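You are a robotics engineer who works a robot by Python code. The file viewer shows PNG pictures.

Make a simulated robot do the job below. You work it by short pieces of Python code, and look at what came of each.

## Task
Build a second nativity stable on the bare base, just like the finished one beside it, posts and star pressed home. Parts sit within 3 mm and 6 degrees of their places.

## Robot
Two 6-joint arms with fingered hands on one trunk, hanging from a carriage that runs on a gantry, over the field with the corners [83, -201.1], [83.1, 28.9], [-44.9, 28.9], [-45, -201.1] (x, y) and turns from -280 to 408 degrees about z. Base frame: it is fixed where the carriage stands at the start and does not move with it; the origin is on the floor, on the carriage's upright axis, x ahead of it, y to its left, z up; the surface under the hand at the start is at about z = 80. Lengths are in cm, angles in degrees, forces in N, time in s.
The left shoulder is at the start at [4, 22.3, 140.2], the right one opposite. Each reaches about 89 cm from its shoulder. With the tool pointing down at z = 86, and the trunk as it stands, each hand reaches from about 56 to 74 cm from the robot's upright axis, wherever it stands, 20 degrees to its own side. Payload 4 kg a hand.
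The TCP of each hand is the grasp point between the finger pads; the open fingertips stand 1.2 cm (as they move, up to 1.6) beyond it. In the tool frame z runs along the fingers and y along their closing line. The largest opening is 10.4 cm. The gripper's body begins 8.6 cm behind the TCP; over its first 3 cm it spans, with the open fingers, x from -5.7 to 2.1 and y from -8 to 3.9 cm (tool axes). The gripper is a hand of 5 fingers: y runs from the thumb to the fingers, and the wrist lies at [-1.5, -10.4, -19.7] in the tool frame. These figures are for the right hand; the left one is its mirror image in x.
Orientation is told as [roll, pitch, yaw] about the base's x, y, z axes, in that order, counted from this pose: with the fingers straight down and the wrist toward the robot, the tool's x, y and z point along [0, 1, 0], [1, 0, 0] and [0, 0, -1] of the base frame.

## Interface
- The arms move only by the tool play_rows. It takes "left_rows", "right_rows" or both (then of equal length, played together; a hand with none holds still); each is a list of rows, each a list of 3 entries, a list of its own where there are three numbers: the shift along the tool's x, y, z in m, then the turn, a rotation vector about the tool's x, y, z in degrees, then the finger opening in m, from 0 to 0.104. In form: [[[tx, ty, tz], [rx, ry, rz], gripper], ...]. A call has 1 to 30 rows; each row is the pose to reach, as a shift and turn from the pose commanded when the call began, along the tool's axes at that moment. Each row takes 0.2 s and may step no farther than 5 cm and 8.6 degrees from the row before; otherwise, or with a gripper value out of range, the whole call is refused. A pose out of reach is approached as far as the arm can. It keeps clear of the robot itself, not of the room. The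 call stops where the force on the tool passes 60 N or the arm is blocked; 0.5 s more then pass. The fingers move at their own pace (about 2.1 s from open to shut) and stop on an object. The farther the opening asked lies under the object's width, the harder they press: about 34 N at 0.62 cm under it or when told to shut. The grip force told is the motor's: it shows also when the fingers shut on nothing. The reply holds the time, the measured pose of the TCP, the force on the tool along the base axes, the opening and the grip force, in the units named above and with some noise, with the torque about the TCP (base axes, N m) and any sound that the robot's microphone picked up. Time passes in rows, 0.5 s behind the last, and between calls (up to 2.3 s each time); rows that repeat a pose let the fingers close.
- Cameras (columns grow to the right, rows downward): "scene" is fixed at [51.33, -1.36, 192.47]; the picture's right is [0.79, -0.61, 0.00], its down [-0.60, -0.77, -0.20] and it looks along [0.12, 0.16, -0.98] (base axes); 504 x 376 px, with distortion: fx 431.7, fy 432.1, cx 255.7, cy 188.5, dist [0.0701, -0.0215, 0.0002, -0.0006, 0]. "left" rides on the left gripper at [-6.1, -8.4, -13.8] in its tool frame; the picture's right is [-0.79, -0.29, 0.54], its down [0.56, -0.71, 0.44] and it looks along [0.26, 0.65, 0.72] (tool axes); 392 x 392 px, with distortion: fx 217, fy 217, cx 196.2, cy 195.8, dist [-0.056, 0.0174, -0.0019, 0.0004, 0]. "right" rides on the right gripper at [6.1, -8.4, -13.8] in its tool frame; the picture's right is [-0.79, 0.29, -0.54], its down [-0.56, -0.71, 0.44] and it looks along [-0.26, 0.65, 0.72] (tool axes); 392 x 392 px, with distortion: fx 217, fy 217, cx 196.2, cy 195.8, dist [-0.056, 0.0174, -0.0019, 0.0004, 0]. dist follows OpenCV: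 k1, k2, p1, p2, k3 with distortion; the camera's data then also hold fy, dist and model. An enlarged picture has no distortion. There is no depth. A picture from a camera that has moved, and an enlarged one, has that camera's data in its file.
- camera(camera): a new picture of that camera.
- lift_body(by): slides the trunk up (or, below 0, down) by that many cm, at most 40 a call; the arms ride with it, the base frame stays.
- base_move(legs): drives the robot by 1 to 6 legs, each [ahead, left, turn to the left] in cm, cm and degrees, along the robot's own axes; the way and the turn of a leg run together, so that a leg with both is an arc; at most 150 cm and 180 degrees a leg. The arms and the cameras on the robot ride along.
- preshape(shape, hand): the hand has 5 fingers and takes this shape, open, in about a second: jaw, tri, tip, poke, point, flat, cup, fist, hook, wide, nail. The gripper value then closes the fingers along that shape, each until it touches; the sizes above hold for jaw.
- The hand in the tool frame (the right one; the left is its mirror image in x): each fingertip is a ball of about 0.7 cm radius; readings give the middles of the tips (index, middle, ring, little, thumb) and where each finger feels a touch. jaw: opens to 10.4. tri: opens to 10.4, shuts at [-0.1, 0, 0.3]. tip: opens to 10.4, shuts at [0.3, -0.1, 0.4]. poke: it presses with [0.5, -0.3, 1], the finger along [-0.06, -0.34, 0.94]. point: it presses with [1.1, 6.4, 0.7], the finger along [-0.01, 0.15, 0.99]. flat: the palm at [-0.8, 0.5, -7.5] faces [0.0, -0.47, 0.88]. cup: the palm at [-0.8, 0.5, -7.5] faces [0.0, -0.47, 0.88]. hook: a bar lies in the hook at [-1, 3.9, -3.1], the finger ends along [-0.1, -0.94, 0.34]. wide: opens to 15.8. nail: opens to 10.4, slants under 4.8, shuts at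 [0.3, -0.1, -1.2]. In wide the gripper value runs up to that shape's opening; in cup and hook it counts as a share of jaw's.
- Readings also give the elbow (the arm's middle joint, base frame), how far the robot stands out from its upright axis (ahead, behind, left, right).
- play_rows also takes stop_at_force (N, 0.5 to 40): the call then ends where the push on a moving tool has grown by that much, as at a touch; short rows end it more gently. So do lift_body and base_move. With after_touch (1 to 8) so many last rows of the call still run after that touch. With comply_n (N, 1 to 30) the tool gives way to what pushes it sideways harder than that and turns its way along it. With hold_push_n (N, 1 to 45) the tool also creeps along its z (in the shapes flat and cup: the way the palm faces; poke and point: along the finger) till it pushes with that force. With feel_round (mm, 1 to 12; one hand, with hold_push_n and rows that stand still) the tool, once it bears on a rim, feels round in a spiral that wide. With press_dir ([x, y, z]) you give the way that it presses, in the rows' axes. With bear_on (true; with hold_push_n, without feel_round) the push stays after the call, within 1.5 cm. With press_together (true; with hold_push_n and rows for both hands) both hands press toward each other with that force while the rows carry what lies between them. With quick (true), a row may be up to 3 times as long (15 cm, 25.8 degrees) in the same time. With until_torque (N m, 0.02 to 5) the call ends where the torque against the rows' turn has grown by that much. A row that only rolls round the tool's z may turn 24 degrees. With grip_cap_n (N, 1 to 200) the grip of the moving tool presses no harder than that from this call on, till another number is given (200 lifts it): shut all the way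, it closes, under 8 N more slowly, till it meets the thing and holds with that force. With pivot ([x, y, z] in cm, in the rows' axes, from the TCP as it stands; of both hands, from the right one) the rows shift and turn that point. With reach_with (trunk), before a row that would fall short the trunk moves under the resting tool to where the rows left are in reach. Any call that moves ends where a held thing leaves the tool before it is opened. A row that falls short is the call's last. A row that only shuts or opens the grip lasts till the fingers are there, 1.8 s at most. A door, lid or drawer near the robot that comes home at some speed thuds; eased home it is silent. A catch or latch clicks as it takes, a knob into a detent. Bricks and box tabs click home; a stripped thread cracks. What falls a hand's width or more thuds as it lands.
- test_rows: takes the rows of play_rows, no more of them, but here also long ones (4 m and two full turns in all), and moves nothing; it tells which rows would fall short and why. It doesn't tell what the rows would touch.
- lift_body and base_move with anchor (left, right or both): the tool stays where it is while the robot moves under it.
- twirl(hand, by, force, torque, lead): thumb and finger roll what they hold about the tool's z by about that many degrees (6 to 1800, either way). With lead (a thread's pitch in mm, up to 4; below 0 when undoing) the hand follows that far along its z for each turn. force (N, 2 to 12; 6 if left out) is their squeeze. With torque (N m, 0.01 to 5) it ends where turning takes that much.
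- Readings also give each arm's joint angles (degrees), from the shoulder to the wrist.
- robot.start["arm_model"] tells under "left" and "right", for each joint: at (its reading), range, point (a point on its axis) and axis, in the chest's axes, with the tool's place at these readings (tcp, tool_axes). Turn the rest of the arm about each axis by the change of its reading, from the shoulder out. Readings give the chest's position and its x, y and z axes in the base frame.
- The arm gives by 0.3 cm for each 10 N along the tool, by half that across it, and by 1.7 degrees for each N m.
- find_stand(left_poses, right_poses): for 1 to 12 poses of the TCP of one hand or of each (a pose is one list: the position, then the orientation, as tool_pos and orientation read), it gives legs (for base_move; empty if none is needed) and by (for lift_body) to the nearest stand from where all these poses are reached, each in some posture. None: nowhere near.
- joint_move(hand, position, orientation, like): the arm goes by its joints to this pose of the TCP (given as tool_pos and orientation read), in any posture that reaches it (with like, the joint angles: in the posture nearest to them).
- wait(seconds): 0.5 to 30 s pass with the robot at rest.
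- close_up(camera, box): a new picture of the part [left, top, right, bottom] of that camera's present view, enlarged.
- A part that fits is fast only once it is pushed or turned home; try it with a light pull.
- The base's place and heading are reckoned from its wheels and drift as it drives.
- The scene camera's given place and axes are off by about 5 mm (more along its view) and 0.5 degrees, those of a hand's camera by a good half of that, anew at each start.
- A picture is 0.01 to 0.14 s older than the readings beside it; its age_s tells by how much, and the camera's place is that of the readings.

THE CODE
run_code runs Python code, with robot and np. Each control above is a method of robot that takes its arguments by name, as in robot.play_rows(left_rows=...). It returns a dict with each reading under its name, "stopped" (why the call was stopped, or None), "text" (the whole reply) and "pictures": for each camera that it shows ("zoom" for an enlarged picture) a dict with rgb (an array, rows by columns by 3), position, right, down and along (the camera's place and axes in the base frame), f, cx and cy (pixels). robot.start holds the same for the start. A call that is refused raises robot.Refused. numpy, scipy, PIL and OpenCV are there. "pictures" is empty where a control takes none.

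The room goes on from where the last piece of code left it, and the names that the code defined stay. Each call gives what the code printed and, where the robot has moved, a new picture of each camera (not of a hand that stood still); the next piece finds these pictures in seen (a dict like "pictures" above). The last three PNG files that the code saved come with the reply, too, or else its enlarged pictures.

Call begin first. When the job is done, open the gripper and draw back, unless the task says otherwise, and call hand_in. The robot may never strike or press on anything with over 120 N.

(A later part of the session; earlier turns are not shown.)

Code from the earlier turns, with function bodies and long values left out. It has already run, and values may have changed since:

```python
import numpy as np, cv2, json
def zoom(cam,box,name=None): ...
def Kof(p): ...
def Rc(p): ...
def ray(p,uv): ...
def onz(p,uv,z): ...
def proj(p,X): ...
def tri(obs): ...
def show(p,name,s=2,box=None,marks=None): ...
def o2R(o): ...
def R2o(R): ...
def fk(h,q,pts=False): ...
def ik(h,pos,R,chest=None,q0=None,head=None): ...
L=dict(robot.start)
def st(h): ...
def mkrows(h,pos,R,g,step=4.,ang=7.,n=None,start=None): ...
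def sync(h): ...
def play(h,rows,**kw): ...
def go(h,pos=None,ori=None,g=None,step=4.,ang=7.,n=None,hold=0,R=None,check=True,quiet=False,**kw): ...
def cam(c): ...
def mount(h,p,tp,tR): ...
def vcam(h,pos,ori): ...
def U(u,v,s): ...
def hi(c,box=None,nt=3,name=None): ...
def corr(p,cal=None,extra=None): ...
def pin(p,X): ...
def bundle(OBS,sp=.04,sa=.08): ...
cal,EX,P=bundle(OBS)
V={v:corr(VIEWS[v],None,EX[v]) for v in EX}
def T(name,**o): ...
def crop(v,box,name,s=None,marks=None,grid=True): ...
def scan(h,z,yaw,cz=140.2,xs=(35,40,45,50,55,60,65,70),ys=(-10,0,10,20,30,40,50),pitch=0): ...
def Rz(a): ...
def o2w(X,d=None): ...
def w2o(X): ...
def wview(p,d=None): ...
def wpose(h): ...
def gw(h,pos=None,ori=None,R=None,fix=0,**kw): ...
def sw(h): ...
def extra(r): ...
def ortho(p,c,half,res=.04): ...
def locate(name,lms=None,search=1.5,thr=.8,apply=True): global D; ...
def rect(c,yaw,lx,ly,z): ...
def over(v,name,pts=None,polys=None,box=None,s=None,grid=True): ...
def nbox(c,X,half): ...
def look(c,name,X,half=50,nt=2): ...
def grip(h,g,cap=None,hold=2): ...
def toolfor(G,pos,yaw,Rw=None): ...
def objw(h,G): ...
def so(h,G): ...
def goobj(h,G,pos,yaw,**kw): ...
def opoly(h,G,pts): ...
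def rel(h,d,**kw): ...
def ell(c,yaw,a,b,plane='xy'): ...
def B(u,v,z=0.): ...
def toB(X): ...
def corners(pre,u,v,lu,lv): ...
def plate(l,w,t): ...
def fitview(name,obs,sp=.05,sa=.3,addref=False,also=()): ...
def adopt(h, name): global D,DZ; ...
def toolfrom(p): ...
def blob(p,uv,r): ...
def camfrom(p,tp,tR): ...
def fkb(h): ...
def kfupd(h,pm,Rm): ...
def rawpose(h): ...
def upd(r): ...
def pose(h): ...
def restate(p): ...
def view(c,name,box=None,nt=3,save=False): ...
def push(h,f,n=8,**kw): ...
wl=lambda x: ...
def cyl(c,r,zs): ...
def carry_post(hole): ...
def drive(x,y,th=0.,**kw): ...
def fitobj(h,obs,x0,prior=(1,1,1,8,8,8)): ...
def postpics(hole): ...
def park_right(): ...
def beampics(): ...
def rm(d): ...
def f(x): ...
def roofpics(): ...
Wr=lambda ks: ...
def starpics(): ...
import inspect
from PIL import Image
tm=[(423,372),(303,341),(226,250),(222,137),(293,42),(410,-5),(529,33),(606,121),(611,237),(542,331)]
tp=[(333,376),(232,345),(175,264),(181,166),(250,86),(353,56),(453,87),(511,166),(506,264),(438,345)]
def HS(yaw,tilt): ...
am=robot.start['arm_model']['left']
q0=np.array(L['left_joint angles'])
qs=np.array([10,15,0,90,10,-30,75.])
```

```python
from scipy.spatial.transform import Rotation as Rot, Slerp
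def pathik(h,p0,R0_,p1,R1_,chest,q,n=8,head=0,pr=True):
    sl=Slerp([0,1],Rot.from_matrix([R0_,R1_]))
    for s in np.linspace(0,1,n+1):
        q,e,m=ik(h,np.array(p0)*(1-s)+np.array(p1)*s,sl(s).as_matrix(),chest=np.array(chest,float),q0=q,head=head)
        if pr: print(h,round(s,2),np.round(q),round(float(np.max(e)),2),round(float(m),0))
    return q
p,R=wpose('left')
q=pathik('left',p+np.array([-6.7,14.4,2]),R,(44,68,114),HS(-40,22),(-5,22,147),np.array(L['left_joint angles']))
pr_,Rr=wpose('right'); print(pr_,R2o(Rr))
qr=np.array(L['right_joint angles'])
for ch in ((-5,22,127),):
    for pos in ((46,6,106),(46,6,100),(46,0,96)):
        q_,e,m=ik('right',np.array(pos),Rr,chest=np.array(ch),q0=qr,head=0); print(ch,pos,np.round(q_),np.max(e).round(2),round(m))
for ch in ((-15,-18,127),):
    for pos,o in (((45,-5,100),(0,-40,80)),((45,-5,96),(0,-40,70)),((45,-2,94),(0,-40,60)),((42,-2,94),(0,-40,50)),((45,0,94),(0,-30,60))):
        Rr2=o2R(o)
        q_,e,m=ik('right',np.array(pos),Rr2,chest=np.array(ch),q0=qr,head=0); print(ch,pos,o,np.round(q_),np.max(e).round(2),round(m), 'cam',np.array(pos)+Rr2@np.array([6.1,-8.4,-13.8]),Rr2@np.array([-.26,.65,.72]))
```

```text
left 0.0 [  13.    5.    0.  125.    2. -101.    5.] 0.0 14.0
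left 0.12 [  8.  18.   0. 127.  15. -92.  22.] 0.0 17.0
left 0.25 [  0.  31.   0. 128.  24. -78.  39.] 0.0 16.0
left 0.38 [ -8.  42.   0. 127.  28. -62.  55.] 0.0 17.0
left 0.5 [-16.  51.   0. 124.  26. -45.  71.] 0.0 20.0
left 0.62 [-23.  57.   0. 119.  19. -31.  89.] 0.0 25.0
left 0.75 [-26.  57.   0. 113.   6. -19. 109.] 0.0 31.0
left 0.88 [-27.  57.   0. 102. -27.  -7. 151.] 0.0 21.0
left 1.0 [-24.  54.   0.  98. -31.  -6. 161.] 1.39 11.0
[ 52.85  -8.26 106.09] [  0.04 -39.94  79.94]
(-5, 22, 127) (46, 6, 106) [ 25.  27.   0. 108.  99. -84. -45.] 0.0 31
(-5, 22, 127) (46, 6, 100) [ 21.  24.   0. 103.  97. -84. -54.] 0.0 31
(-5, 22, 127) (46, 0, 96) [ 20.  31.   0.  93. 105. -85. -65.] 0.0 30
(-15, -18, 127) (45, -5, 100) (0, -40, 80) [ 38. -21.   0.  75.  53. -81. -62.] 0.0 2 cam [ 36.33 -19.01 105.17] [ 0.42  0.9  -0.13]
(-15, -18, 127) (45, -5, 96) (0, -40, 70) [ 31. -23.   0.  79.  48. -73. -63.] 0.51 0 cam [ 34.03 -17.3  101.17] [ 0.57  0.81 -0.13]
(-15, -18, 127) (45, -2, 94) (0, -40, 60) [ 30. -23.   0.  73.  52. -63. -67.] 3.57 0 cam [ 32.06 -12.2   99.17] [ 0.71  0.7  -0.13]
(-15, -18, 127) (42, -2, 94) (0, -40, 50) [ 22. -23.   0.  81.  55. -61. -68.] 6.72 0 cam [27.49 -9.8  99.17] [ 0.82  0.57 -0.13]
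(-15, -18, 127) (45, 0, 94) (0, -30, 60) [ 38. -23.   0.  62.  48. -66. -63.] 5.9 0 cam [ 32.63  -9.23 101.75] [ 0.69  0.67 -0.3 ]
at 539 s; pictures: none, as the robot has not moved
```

```python
p,R=wpose('left')
ql=np.array(L['left_joint angles'])
ch=(-8,26,147)
q=pathik('left',p+np.array([-9.7,18.4,2]),R,(46,62,112),HS(-40,45),ch,ql)
print()
q=pathik('left',(46,62,98),HS(-40,45),(50,66,94),HS(-40,22),(-8,26,126),q,n=4)
q=pathik('left',(50,66,94),HS(-40,22),(60.26,57.71,87),HS(-40,22),(-8,26,126),q,n=2)
print()
for hd,ch in ((20,(-5,-22,126)),(20,(-10,-20,126)),(30,(0,-26,126)),(0,(-12,-12,126))):
    q_,e,m=ik('left',np.array([45.68,21.08,88.2]),HS(2.8,22),chest=np.array(ch),q0=q,head=hd); print('L',hd,ch,np.round(q_),np.max(e).round(2),round(m))
    for pos,o in (((50,-3,98),(0,-35,90)),((55,0,96),(0,-35,100))):
        Rr2=o2R(o)
        q_,e,m=ik('right',np.array(pos),Rr2,chest=np.array(ch),q0=qr,head=hd); print('   R',pos,o,np.round(q_),np.max(e).round(2),round(m), 'cam',np.array(pos)+Rr2@np.array([6.1,-8.4,-13.8]),Rr2@np.array([-.26,.65,.72]))
```

```text
left 0.0 [  13.    5.    0.  125.    2. -101.    5.] 0.0 14.0
left 0.12 [ 11.  10.   0. 125.   7. -96.  16.] 0.0 19.0
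left 0.25 [  8.  14.   0. 125.  10. -90.  26.] 0.0 19.0
left 0.38 [  6.  17.   0. 124.  12. -84.  35.] 0.0 20.0
left 0.5 [  4.  20.   0. 123.  13. -78.  44.] 0.0 21.0
left 0.62 [  2.  22.   0. 121.  13. -72.  53.] 0.0 23.0
left 0.75 [ -0.  23.   0. 119.  12. -67.  61.] 0.0 25.0
left 0.88 [ -2.  23.   0. 117.  10. -62.  69.] 0.0 27.0
left 1.0 [ -2.  23.   0. 115.   8. -57.  78.] 0.0 29.0

left 0.0 [  2.  28.   0. 123.  12. -68.  81.] 0.0 21.0
left 0.25 [ -1.  31.   0. 119.  13. -57.  86.] 0.0 25.0
left 0.5 [ -3.  32.   0. 114.  14. -46.  89.] 0.0 30.0
left 0.75 [ -4.  32.   0. 109.  16. -36.  90.] 0.0 35.0
left 1.0 [ -3.  32.   0. 104.  18. -27.  90.] 0.0 40.0
left 0.0 [ -3.  32.   0. 104.  18. -27.  90.] 0.0 40.0
left 0.5 [  7.  19.   0.  93.  19. -27.  77.] 0.0 42.0
left 1.0 [ 16.  10.   0.  79.  16. -22.  69.] 0.0 33.0

L 20 (-5, -22, 126) [  6. -10.   0.  84. -63. -28. 132.] 0.0 13
   R (50, -3, 98) (0, -35, 90) [ 28.  -8.   0.  97.  55. -86. -51.] 0.0 15 cam [ 43.9  -17.8  104.49] [ 0.26  0.95 -0.22]
   R (55, 0, 96) (0, -35, 100) [ 44.  -6.   0.  67.  64. -85. -66.] 0.0 17 cam [ 51.56 -15.63 102.49] [ 0.09  0.98 -0.22]
L 20 (-10, -20, 126) [ 12. -13.   0.  73. -72. -28. 141.] 0.0 10
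   R (50, -3, 98) (0, -35, 90) [ 34.  -2.   0.  87.  62. -83. -54.] 0.0 21 cam [ 43.9  -17.8  104.49] [ 0.26  0.95 -0.22]
   R (55, 0, 96) (0, -35, 100) [ 55.  -1.   0.  47.  69. -84. -76.] 0.0 22 cam [ 51.56 -15.63 102.49] [ 0.09  0.98 -0.22]
L 30 (0, -26, 126) [  6. -14.   0.  84. -50. -22. 114.] 0.0 9
   R (50, -3, 98) (0, -35, 90) [ 18.  -6.   0. 113.  51. -83. -43.] 0.0 17 cam [ 43.9  -17.8  104.49] [ 0.26  0.95 -0.22]
   R (55, 0, 96) (0, -35, 100) [ 31.  -1.   0.  90.  63. -83. -55.] 0.0 22 cam [ 51.56 -15.63 102.49] [ 0.09  0.98 -0.22]
L 0 (-12, -12, 126) [  2.  -5.   0.  87. -70. -45. 149.] 0.0 18
   R (50, -3, 98) (0, -35, 90) [ 50. -14.   0.  58.  61. -88. -70.] 0.0 9 cam [ 43.9  -17.8  104.49] [ 0.26  0.95 -0.22]
   R (55, 0, 96) (0, -35, 100) [ 68. -15.   0.  20.  65. -79. -90.] 3.8 8 cam [ 51.56 -15.63 102.49] [ 0.09  0.98 -0.22]
at 539 s; pictures: none, as the robot has not moved
```

```python
rel('left',(0,0,2.5))
drive(-8,26)
gw('left',(46,63,114),R=HS(-40,45),g=0.05)
print(L['left_joint angles'],L['left_elbow'],wpose('right')[0])
```

```text
left W [ 50.22  37.27 117.03] [ 0.4 -1.1  3.7] F [0.1, -0.4, -0.6] T [0.0, -0.01, 0.01] w 2.57 gf 0.2 stop None
drive [-6.29, 21.52, 0.7] [-5.9, 21.26, 147.1] [0.9999, 0.0115, 0.0] stopped in leg 1: the robot was blocked (the scanner: something stands in the base's way); the commanded pose is now the measured one
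Traceback (most recent call last):
  File "code114", line 2, in <module>
    drive(-8,26)
    ~~~~~^^^^^^^
  File "code64", line 5, in drive
    if r['stopped']: raise RuntimeError('drive stopped')
                     ^^^^^^^^^^^^^^^^^^^^^^^^^^^^^^^^^^^
RuntimeError: drive stopped
at 545 s; pictures: scene, right, left
```

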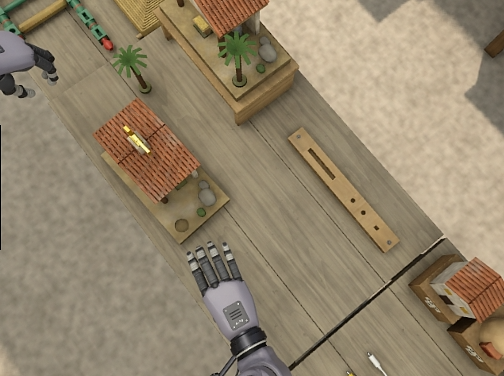

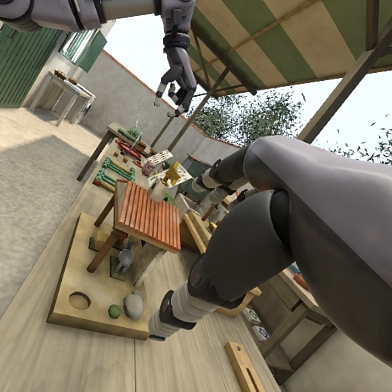

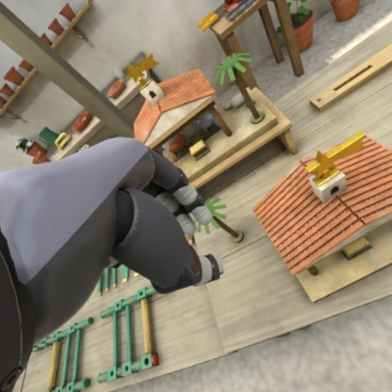

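```python
r=robot.wait(seconds=0.5); upd(r); print(r['text'])
pr_,Rr=wpose('right')
gw('right',pr_+np.array([0,-3,2]),ori=(0,-40,125))
```

```text
time: 545.8
left_tool_pos: [42.76, 50.69, 117.11]
left_orientation: [0.6, -1.1, 3.7]
left_wrist_force: [0.5, 0.6, 0.5]
left_mean force: [0.08, -0.36, 0.37]
left_torque: [0.02, 0.03, 0.02]
left_width: 2.57
left_grip_force: 0.1
left_shape: tri
left_fingertips: [[-0.68, 2.03, 0.44], [1.01, 1.96, 0.35], [2.64, -0.7, -5.52], [4.12, -0.95, -6.2], [0.06, -2.24, 0.23]]
left_joint angles: [15.0, 3.6, 0.0, 124.7, 1.1, -101.7, 3.7]
left_elbow: [9.67, 46.07, 115.04]
right_tool_pos: [45.44, 5.24, 106.07]
right_orientation: [0.0, -39.9, 79.9]
right_wrist_force: [-0.8, -0.3, 0.6]
right_mean force: [-0.11, 0.07, -0.22]
right_torque: [-0.01, 0.03, -0.01]
right_width: 10.38
right_grip_force: 0.1
right_shape: jaw
right_fingertips: [[1.06, 5.82, 0.35], [-0.97, 5.83, 0.41], [-3.12, 5.89, -0.02], [-5.45, 5.43, -1.76], [-0.08, -5.9, 0.15]]
right_joint angles: [17.6, 19.1, 0.0, 83.6, 94.1, -84.4, -76.7]
right_elbow: [11.34, -12.03, 117.07]
trunk travel left (down, up): [-64.4, 15.6]
robot x, y, heading: [-6.29, 21.52, 0.7]
stands out: [57.8, 9.4, 35.2, 42.0]
chest position: [-5.9, 21.26, 147.1]
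chest axes: [[0.9999, 0.0115, 0.0], [-0.0115, 0.9999, 0.0], [0.0, 0.0, 1.0]]
stops so far: 3
NOT MOVED: right hand would fall short: row 5, 6, 7 (row 5: joint 5 at its end (1 is at the shoulder); short by 0.5 cm and 5.0 degrees; no clear posture reaches the last pose from here; it does with the tool turned by [-8.0, -25.0, -14.0] degrees about the base axes; with reach_with the robot looks for a place from which the rows are in reach)
right fingertips at the last pose, as now bent (base frame): [[41.8, 5.4, 111.6], [43.5, 6.7, 111.6], [45.3, 7.7, 111.9], [48.2, 7.9, 113.0], [47.9, -1.3, 104.1]]
at 546 s; pictures: scene
```

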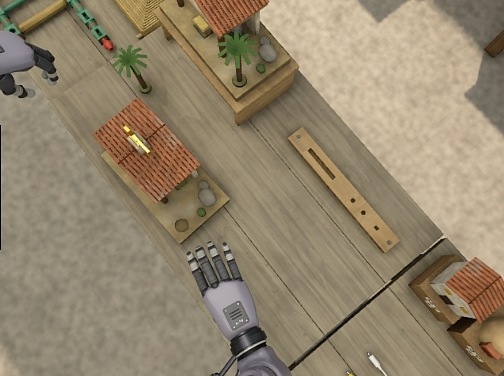

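```python
gw('right',pr_+np.array([3,-3,2]),ori=(0,-45,112))
print(L['right_joint angles'])
view('right','Rs',nt=2); over('Rs','a.png',pts={'elbow':np.array(L['left_elbow']),'sh':np.array([-2,43.5,147])})
```

```text
NOT MOVED: right hand would fall short: row 5 (row 5: joint 5 at its end (1 is at the shoulder); short by 1.2 cm and 7.0 degrees; no clear posture reaches the last pose from here; it does with the tool turned by [-14.0, -22.0, -15.0] degrees about the base axes; with reach_with the robot looks for a place from which the rows are in reach)
right fingertips at the last pose, as now bent (base frame): [[45.8, 5.8, 112.0], [47.7, 6.8, 112.0], [49.7, 7.3, 112.2], [52.5, 6.7, 113.2], [49.9, -1.5, 103.7]]
[17.6, 19.1, 0.0, 83.6, 94.1, -84.4, -76.7]
Traceback (most recent call last):
  File "code116", line 3, in <module>
    view('right','Rs',nt=2); over('Rs','a.png',pts={'elbow':np.array(L['left_elbow']),'sh':np.array([-2,43.5,147])})
                             ~~~~^^^^^^^^^^^^^^^^^^^^^^^^^^^^^^^^^^^^^^^^^^^^^^^^^^^^^^^^^^^^^^^^^^^^^^^^^^^^^^^^^^^
  File "code21", line 10, in over
    im=crop(p,box,None,s,None if pts is None else pin(p,np.array(pts)),grid); d=ImageDraw.Draw(im)
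                                                  ~~~^^^^^^^^^^^^^^^^^
  File "code14", line 23, in pin
    Xc=(np.atleast_2d(X)-p['position'])@np.array([p['right'],p['down'],p['along']]).T
        ~~~~~~~~~~~~~~~~^~~~~~~~~~~~~~
TypeError: unsupported operand type(s) for -: 'dict' and 'float'
at 546 s; pictures: scene, 1486_zoom.png, 1487_zoom.png, 1488_zoom.png
```

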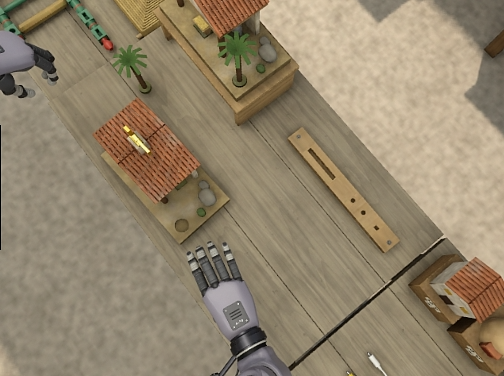

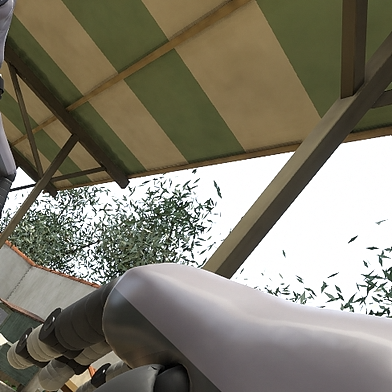

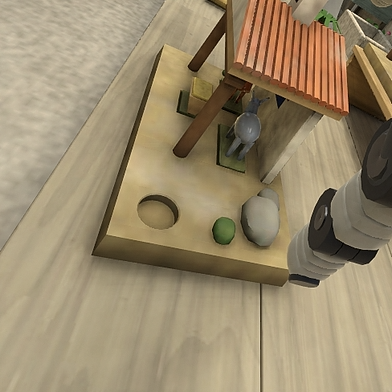

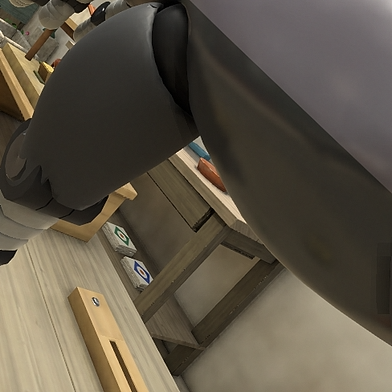

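```python
over('Rs','a.png',pts=[np.array(L['left_elbow']),np.array([7,65,100]),np.array([0,65,100]),np.array([20,65,100])])
for o in ((0,-45,100),(0,-30,100),(0,-60,100),(-20,-40,100),(20,-40,100)):
    Rr2=o2R(o)
    q_,e,m=ik('right',pr_+np.array([3,-3,2]),Rr2); print(o,np.round(q_),np.max(e).round(2),round(m),Rr2@np.array([-.26,.65,.72]))
```

```text
(0, -45, 100) [  47.   16.    0.   36.   90. -111.  -99.] 0.0 4 [ 0.09  1.   -0.05]
(0, -30, 100) [  39.   15.    0.   61.   81. -109.  -86.] 0.0 6 [ 0.1   0.95 -0.3 ]
(0, -60, 100) [  50.   17.    0.   21.   99. -113. -107.] 1.99 2 [0.09 0.98 0.2 ]
(-20, -40, 100) [ 25.  22.   0.  74.  99. -91. -95.] 0.0 24 [ 0.33  0.95 -0.03]
(20, -40, 100) [  61.   12.    0.   14.   71. -115. -101.] 2.93 0 [-0.17  0.97 -0.17]
at 546 s; pictures: a.png
```

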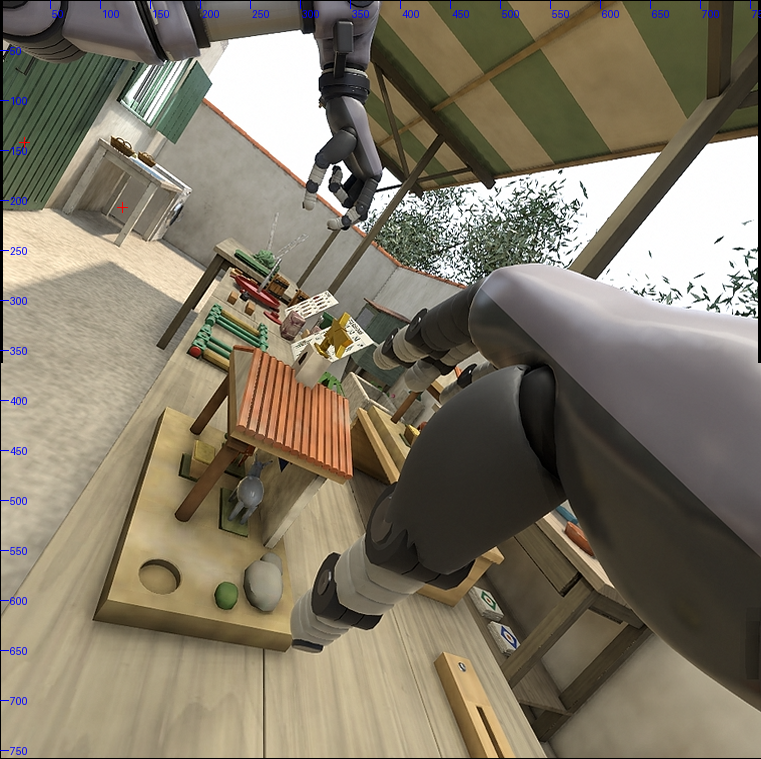

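```python
gw('right',pr_+np.array([3,-3,2]),ori=(0,-33,100))
view('right','Rs',nt=2); over('Rs','a.png',pts=[np.array(L['left_elbow']),np.array([7,65,100]),np.array([0,65,100]),np.array([-10,65,100]),np.array([-20,65,100])])
```

```text
right W [ 48.24   2.06 108.04] [  0.2 -33.4 100.1] F [-0.6, -0.1, 0.1] T [0.01, -0.01, -0.01] w 10.38 gf 0.1 stop None
at 547 s; pictures: scene, right, a.png
```

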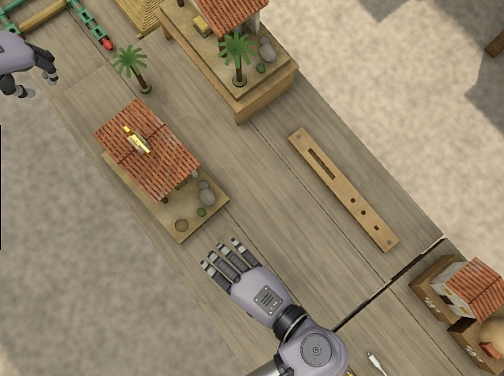

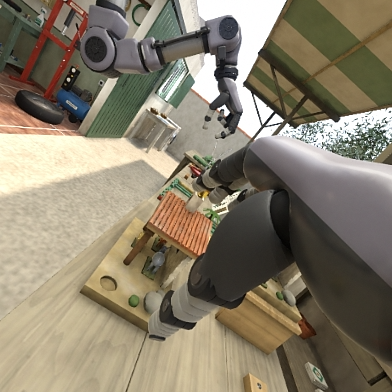

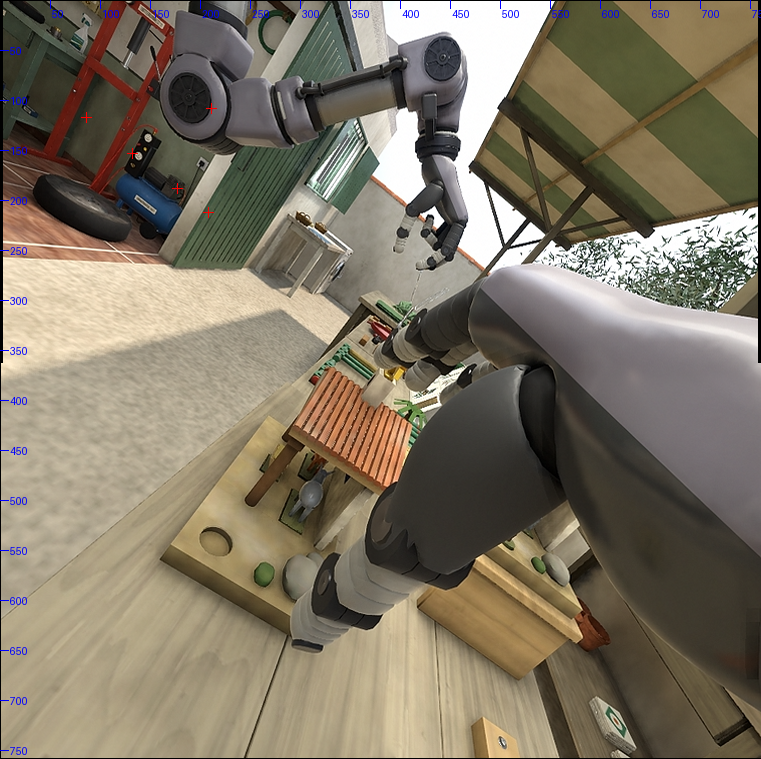

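```python
gw('right',(45.5,2,108),ori=(0,-40,80))
gw('left',(47,61,114),R=HS(-40,45),g=0.05)
print(L['left_joint angles'],L['left_elbow'],L['right_joint angles'])
```

```text
right W [ 45.61   1.97 108.14] [ -0.5 -39.7  79.9] F [-0.1, 0.5, 0.4] T [0.02, 0.01, -0.03] w 10.38 gf 0.1 stop None
left W [ 47.16  61.12 114.03] [-45.3   0.   50. ] F [-0.1, -0.3, 1.0] T [0.01, 0.04, -0.02] w 4.69 gf 0.2 stop None
[-4.9, 33.4, 0.0, 116.0, 13.9, -54.6, 83.9] [-1.77, 62.59, 117.88] [18.4, 23.8, 0.0, 84.1, 98.2, -84.8, -75.7]
at 551 s; pictures: scene, right, left
```

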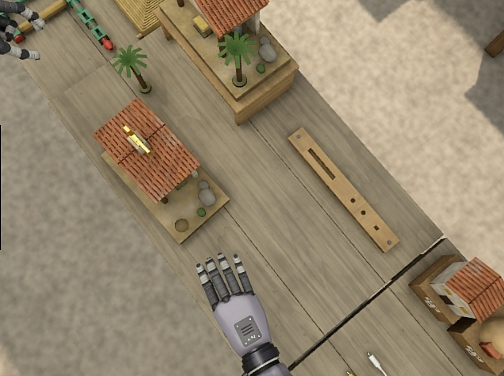

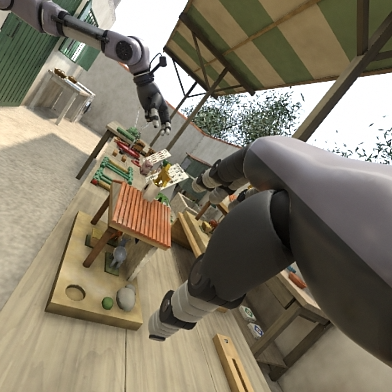

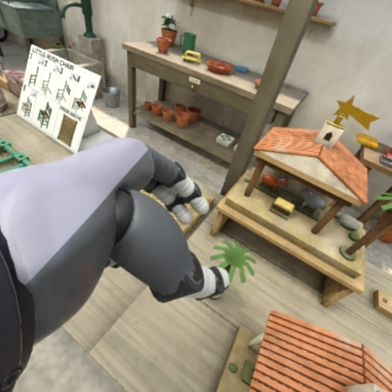

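```python
r=robot.lift_body(by=-20,anchor='right'); upd(r); print(r['stopped'],L['chest position']); sw('left'); sw('right')
Rp=HS(-40,22); Pp=np.array([60.26,57.71,87.0])
gw('left',Pp-12*Rp[:,2]+np.array([0,0,1.0]),R=Rp,g=0.05,stop_at_force=8)
print(L['left_joint angles'],L['left_elbow'],L['right_joint angles'])
```

```text
None [-5.83, 21.33, 127.13]
left W [47.09 61.15 94.06] [-45.2  -0.1  49.9] F [-0.7, 0.3, -0.2] T [0.01, -0.02, 0.03] w 4.69 gf 0.2 stop None
right W [ 45.75   2.   108.04] [ -0.5 -39.7  80. ] F [-0.5, 0.9, 0.9] T [0.02, 0.01, -0.02] w 10.38 gf 0.1 stop None
left W [51.78 64.86 92.29] [-68.  -0.  50.] F [0.0, -0.1, 0.6] T [-0.01, -0.01, 0.0] w 4.69 gf 0.0 stop None
[-2.9, 34.0, 0.0, 97.2, 27.1, -20.6, 83.6] [-0.95, 62.99, 98.79] [26.7, 34.2, 0.0, 105.9, 105.8, -81.8, -46.5]
at 557 s; pictures: scene, left
```

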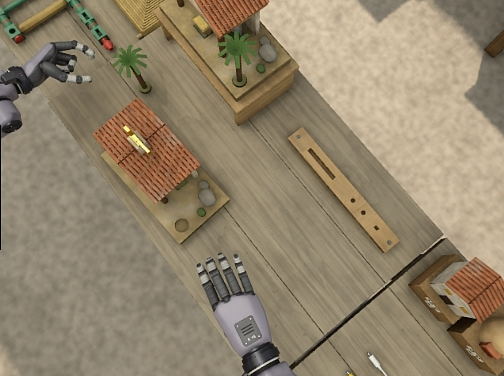

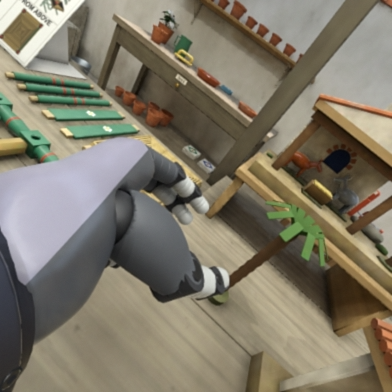

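```python
def circ(c,r,z,n=40):
    a=np.linspace(0,2*np.pi,n); return np.c_[c[0]+r*np.cos(a),c[1]+r*np.sin(a),np.full(n,z)]
view('left','LP1',nt=3)
pc=(60.26,57.71)
polys=[circ(pc,1.7,81.3),circ(pc,1.7,80),circ(pc,4.18,95.7),np.array([[*pc,81.3],[*pc,95.2]]),np.array([P['bFL'],P['bBL'],P['bBR']])]
over('LP1','a.png',polys=polys,box=[520,520,1130,1130],s=1.5)
r=robot.close_up(camera='scene',box=[30,10,170,115]); Image.fromarray(r['pictures']['zoom']['rgb']).save('b.png')
```

```text
Traceback (most recent call last):
  File "code121", line 6, in <module>
    over('LP1','a.png',polys=polys,box=[520,520,1130,1130],s=1.5)
    ~~~~^^^^^^^^^^^^^^^^^^^^^^^^^^^^^^^^^^^^^^^^^^^^^^^^^^^^^^^^^
  File "code21", line 10, in over
    im=crop(p,box,None,s,None if pts is None else pin(p,np.array(pts)),grid); d=ImageDraw.Draw(im)
  File "code15", line 12, in crop
    im=Image.fromarray(p['rgb']).crop(box).resize(((box[2]-box[0])*s,(box[3]-box[1])*s),Image.BICUBIC)
TypeError: 'float' object cannot be interpreted as an integer
at 557 s; pictures: 1512_zoom.png, 1513_zoom.png, 1514_zoom.png
```

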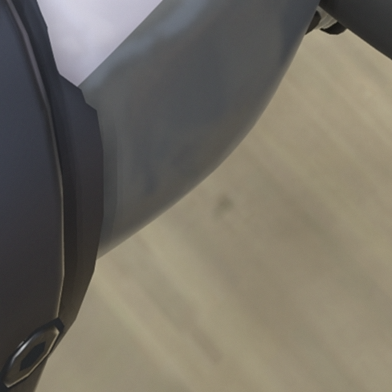

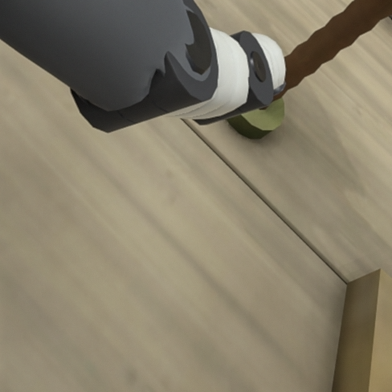

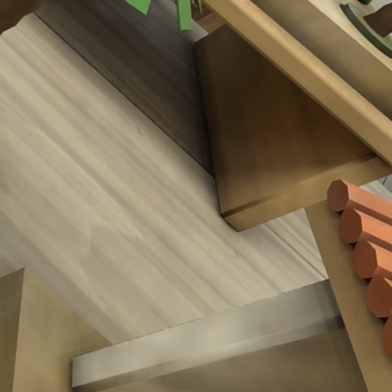

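```python
over('LP1','a.png',polys=polys,box=[540,540,1040,1100],s=2)
r=robot.close_up(camera='scene',box=[30,10,170,115]); Image.fromarray(r['pictures']['zoom']['rgb']).save('b.png')
```

```text
at 557 s; pictures: a.png, b.png
```

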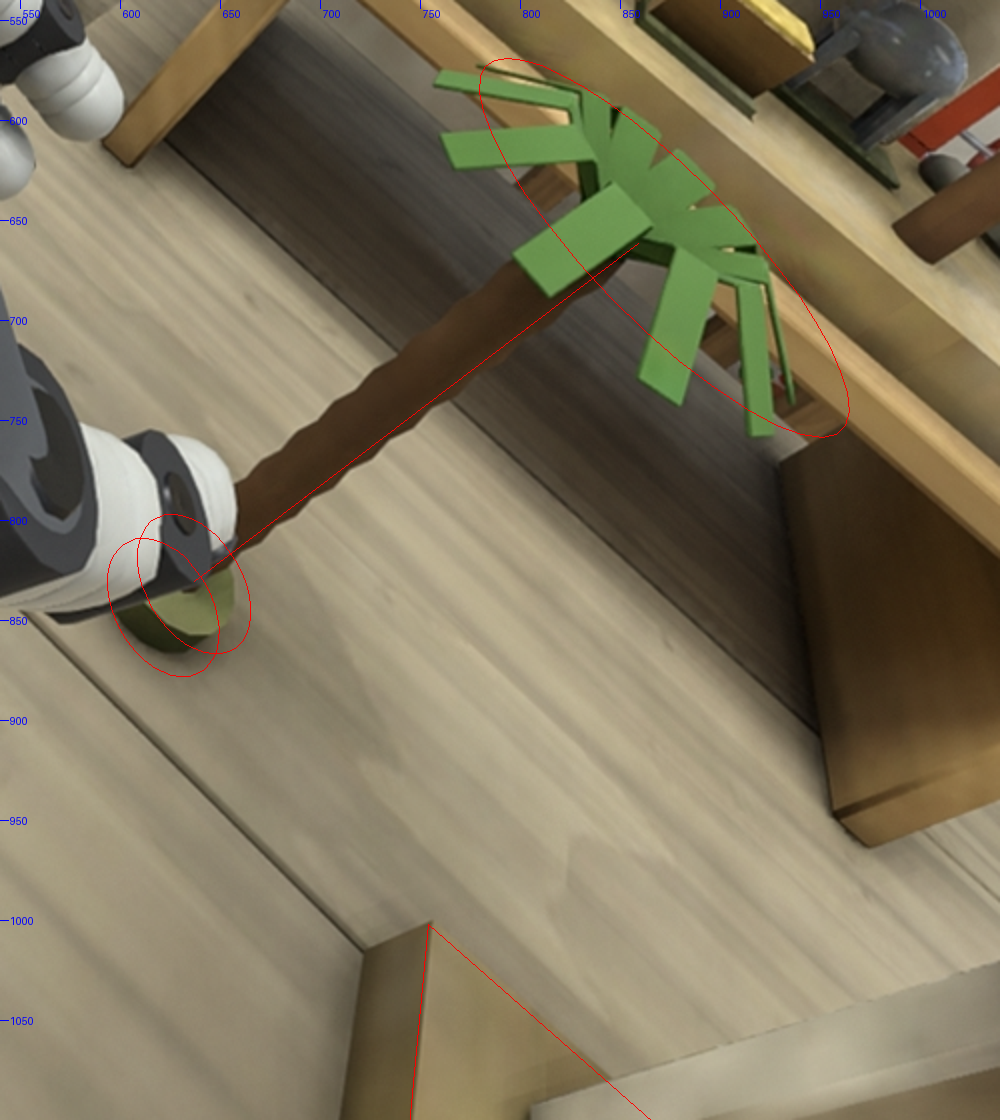

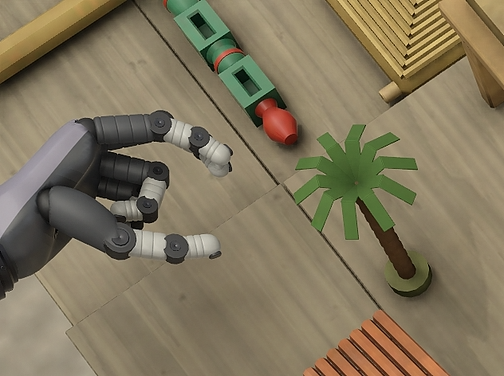

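```python
def ray(v,uv):
    d=v['along']+v['right']*(uv[0]-v['cx'])/v['f']+v['down']*(uv[1]-v['cy'])/v['f']; return np.array(v['position']),d/np.linalg.norm(d)
A=[];b=[]
for nm,uv in (('LP1',(665,794)),('LP1',(730,741)),('LP1',(790,694)),('PP2',(345,219)),('PP2',(486,466)),('PP2',(440,386))):
    o,d=ray(V[nm],uv); n=np.array([-d[1],d[0]]); n/=np.linalg.norm(n); A.append(n); b.append(n@o[:2])
A=np.array(A);b=np.array(b); pc=np.linalg.lstsq(A,b,rcond=None)[0]; print(pc,A@pc-b)
polys=[circ(pc,1.7,81.3),circ(pc,1.7,80),circ(pc,4.18,95.2),np.array([[*pc,81.3],[*pc,95.2]])]
over('LP1','a.png',polys=polys,box=[540,540,1040,940],s=2)
over('PP2','b.png',polys=polys)
print(onz(V['PP2'],(163,97),82))
```

```text
[60.34 58.27] [ 0.04 -0.02 -0.02 -0.01  0.02 -0.  ]
[59.63 72.05 82.  ]
at 557 s; pictures: a.png, b.png
```

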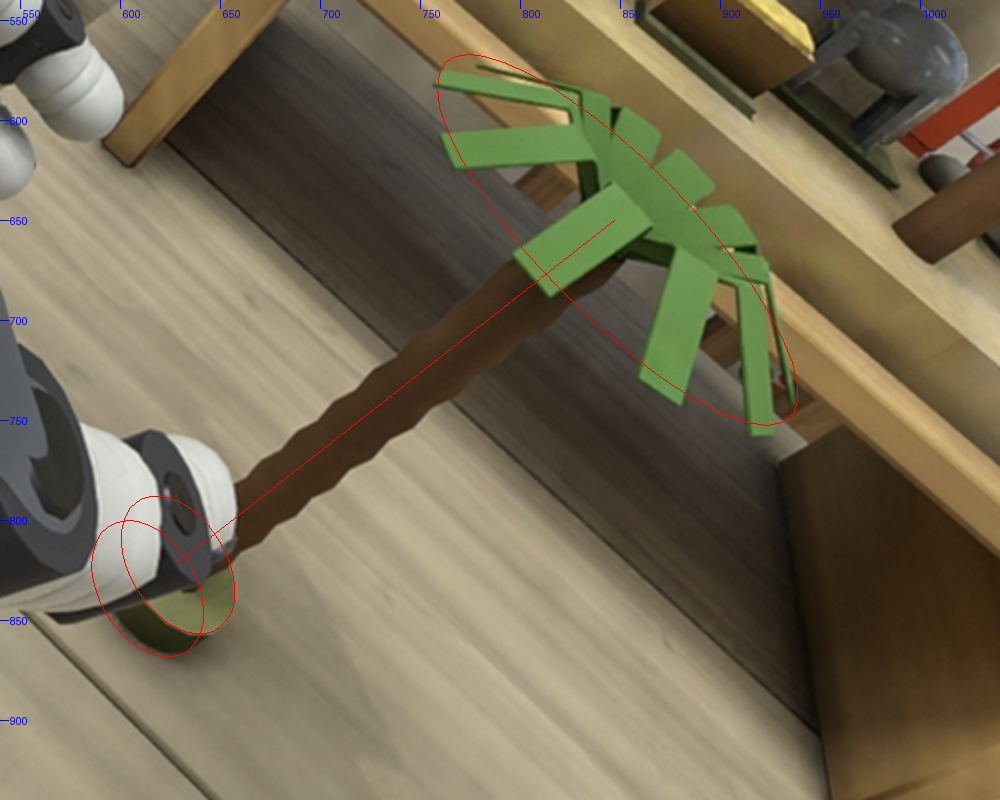

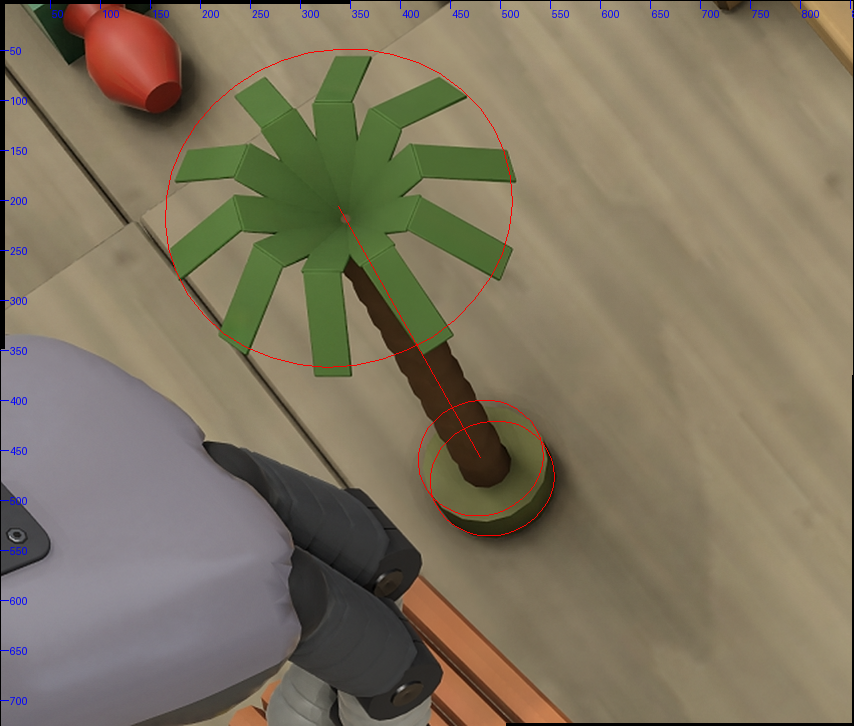

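```python
Pp=np.array([60.34,58.25,87.0])-Rp@np.array([0,-0.15,0.22])
gw('left',Pp-4*Rp[:,2],R=Rp,g=0.045,stop_at_force=5)
gw('left',Pp,R=Rp,step=0.8,stop_at_force=2.5,fix=1)
print(L['left_joint angles'],L['left_fingertips'])
r=robot.close_up(camera='scene',box=[80,25,170,105]); Image.fromarray(r['pictures']['zoom']['rgb']).save('b.png')
look('left','LP2',Pp,half=60,nt=2); over('LP2','a.png',polys=polys)
```

```text
left W [57.2  61.08 88.58] [-68.    0.1  50.1] F [0.3, -0.1, 1.1] T [-0.01, -0.02, -0.01] w 4.39 gf 0.1 stop None
left W [60.26 58.52 87.05] [-67.9   0.   50. ] F [0.6, 0.2, 0.6] T [0.0, 0.0, -0.02] w 4.39 gf 0.0 stop None
[13.7, 16.7, 0.0, 78.6, 29.0, -20.8, 62.9] [[-0.79, 3.01, 0.37], [0.97, 2.99, 0.35], [2.64, -0.7, -5.52], [4.12, -0.95, -6.2], [0.02, -2.98, 0.34]]
at 564 s; pictures: scene, left, b.png, a.png
```

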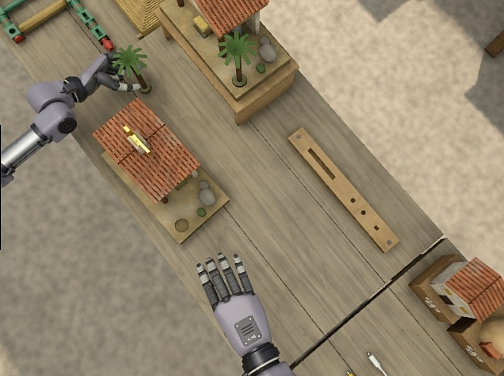

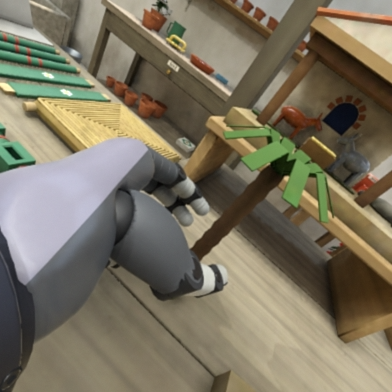

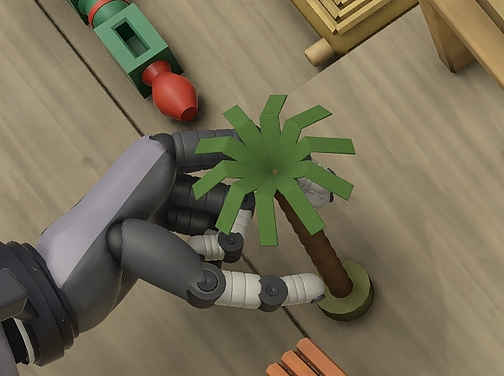

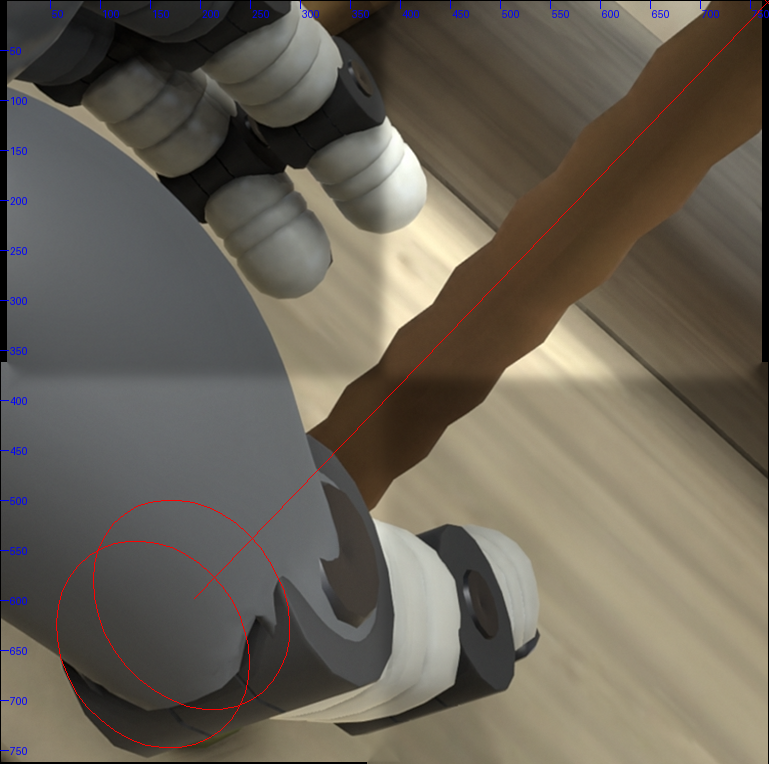

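```python
r=grip('left',0.022,hold=1)
r=grip('left',0.0,cap=6,hold=6)
look('left','LP3',Pp+np.array([0,0,2]),half=70,nt=2); over('LP3','a.png',polys=polys)
look('scene','PP3',np.array([60.26,57.7,88]),half=35,nt=2); over('PP3','b.png',polys=polys)
```

```text
left W [60.28 58.51 87.07] [-68.    0.1  50.1] F [-0.3, -0.5, 0.3] T [0.02, -0.03, -0.03] w 2.23 gf 0.1 stop None
    left_mean force: [-0.06, -0.02, 0.0]
    left_fingertips: [[-0.73, 1.77, 0.43], [1.01, 1.75, 0.37], [2.64, -0.7, -5.52], [4.12, -0.95, -6.2], [0.02, -1.87, 0.33]]
    right_mean force: [0.21, 0.0, 0.05]
    left joints allow a turn about the tool's z of: [10.0, -130.0]
    stops so far: 3
left W [60.27 58.52 87.07] [-68.    0.1  50.1] F [0.3, 0.7, -0.5] T [0.01, 0.02, 0.0] w 0.98 gf 6.3 stop None
    left_mean force: [-0.18, 0.0, -0.06]
    left_fingertips: [[-0.67, 1.36, 0.46], [0.96, 1.11, 0.36], [2.66, -0.62, -6.49], [4.21, -0.81, -6.86], [0.01, -1.21, 0.27]]
    left_touch: [[-0.77, 0.65, 0.27], [0.84, 0.65, 0.52], -, -, [-0.04, -0.68, 0.29]]
    right_mean force: [-0.01, 0.1, -0.1]
    left joints allow a turn about the tool's z of: [10.0, -130.0]
    stops so far: 3
at 568 s; pictures: scene, left, a.png, b.png
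```

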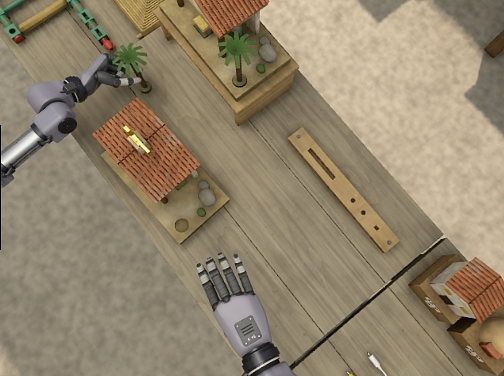

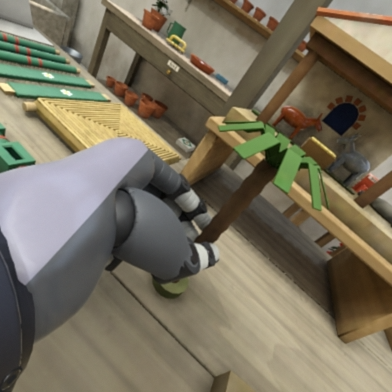

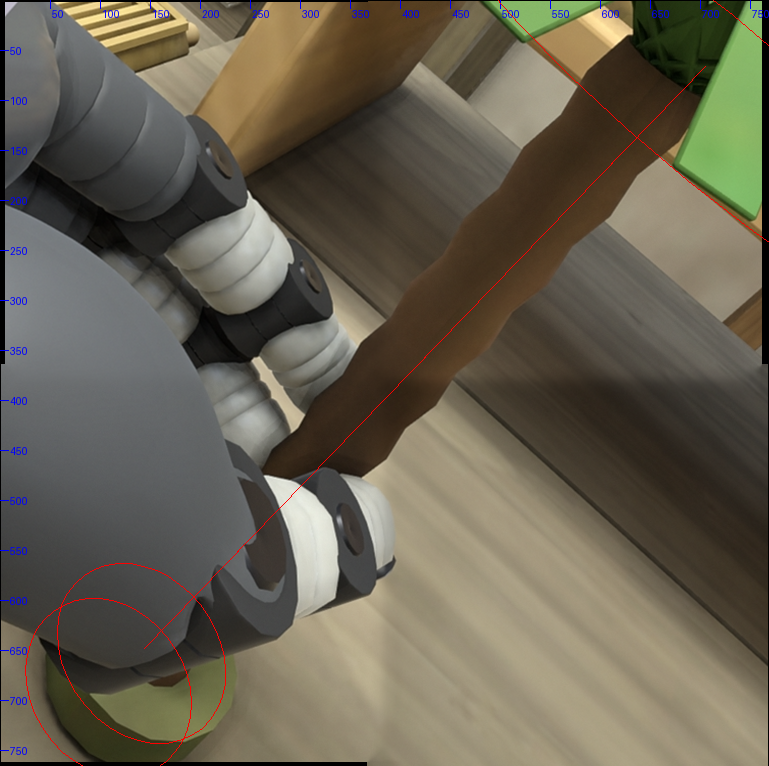

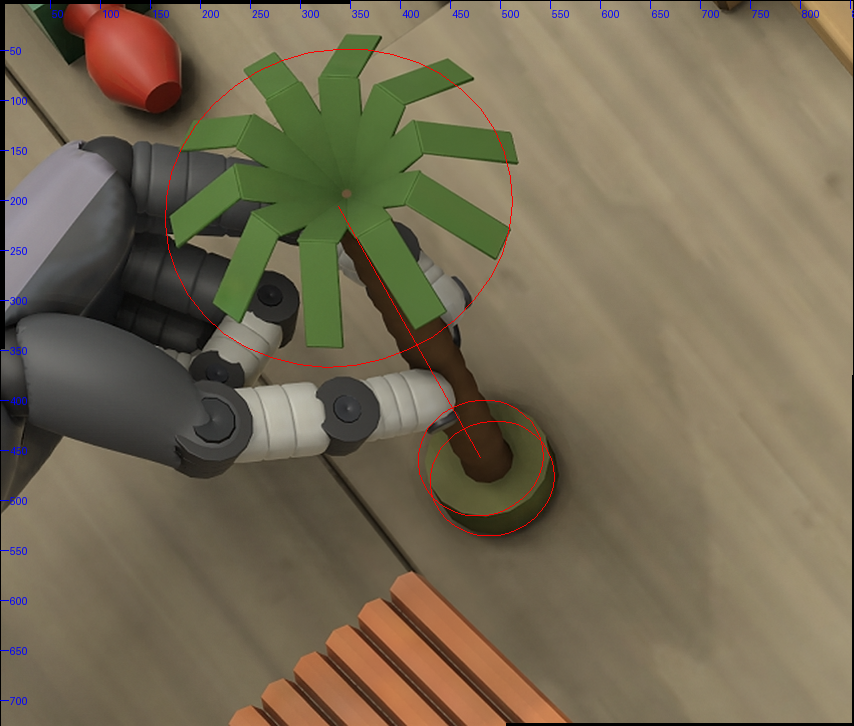

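```python
r=rel('left',(0,0,4),step=0.7,hold=2); extra(r)
look('left','LP4',wpose('left')[0]+np.array([0,0,1]),half=95,nt=2); over('LP4','a.png')
look('scene','PP4',np.array([60.26,58.2,92]),half=35,nt=2); over('PP4','b.png')
```

```text
left W [60.23 58.52 90.97] [-68.    0.1  50.1] F [-1.1, -0.3, -1.1] T [0.02, -0.03, 0.02] w 0.98 gf 6.6 stop None
    left_mean force: [-0.44, -0.13, -0.47]
    left_fingertips: [[-0.67, 1.36, 0.46], [0.96, 1.11, 0.36], [2.7, -0.53, -6.65], [4.36, -0.76, -7.03], [0.01, -1.21, 0.27]]
    left_touch: [[-0.68, 0.77, 0.27], [0.89, 0.57, 0.44], -, -, [0.06, -0.53, 0.35]]
    right_mean force: [0.35, 0.12, -0.09]
    left joints allow a turn about the tool's z of: [10.0, -140.0]
    stops so far: 3
at 569 s; pictures: scene, left, a.png, b.png
```

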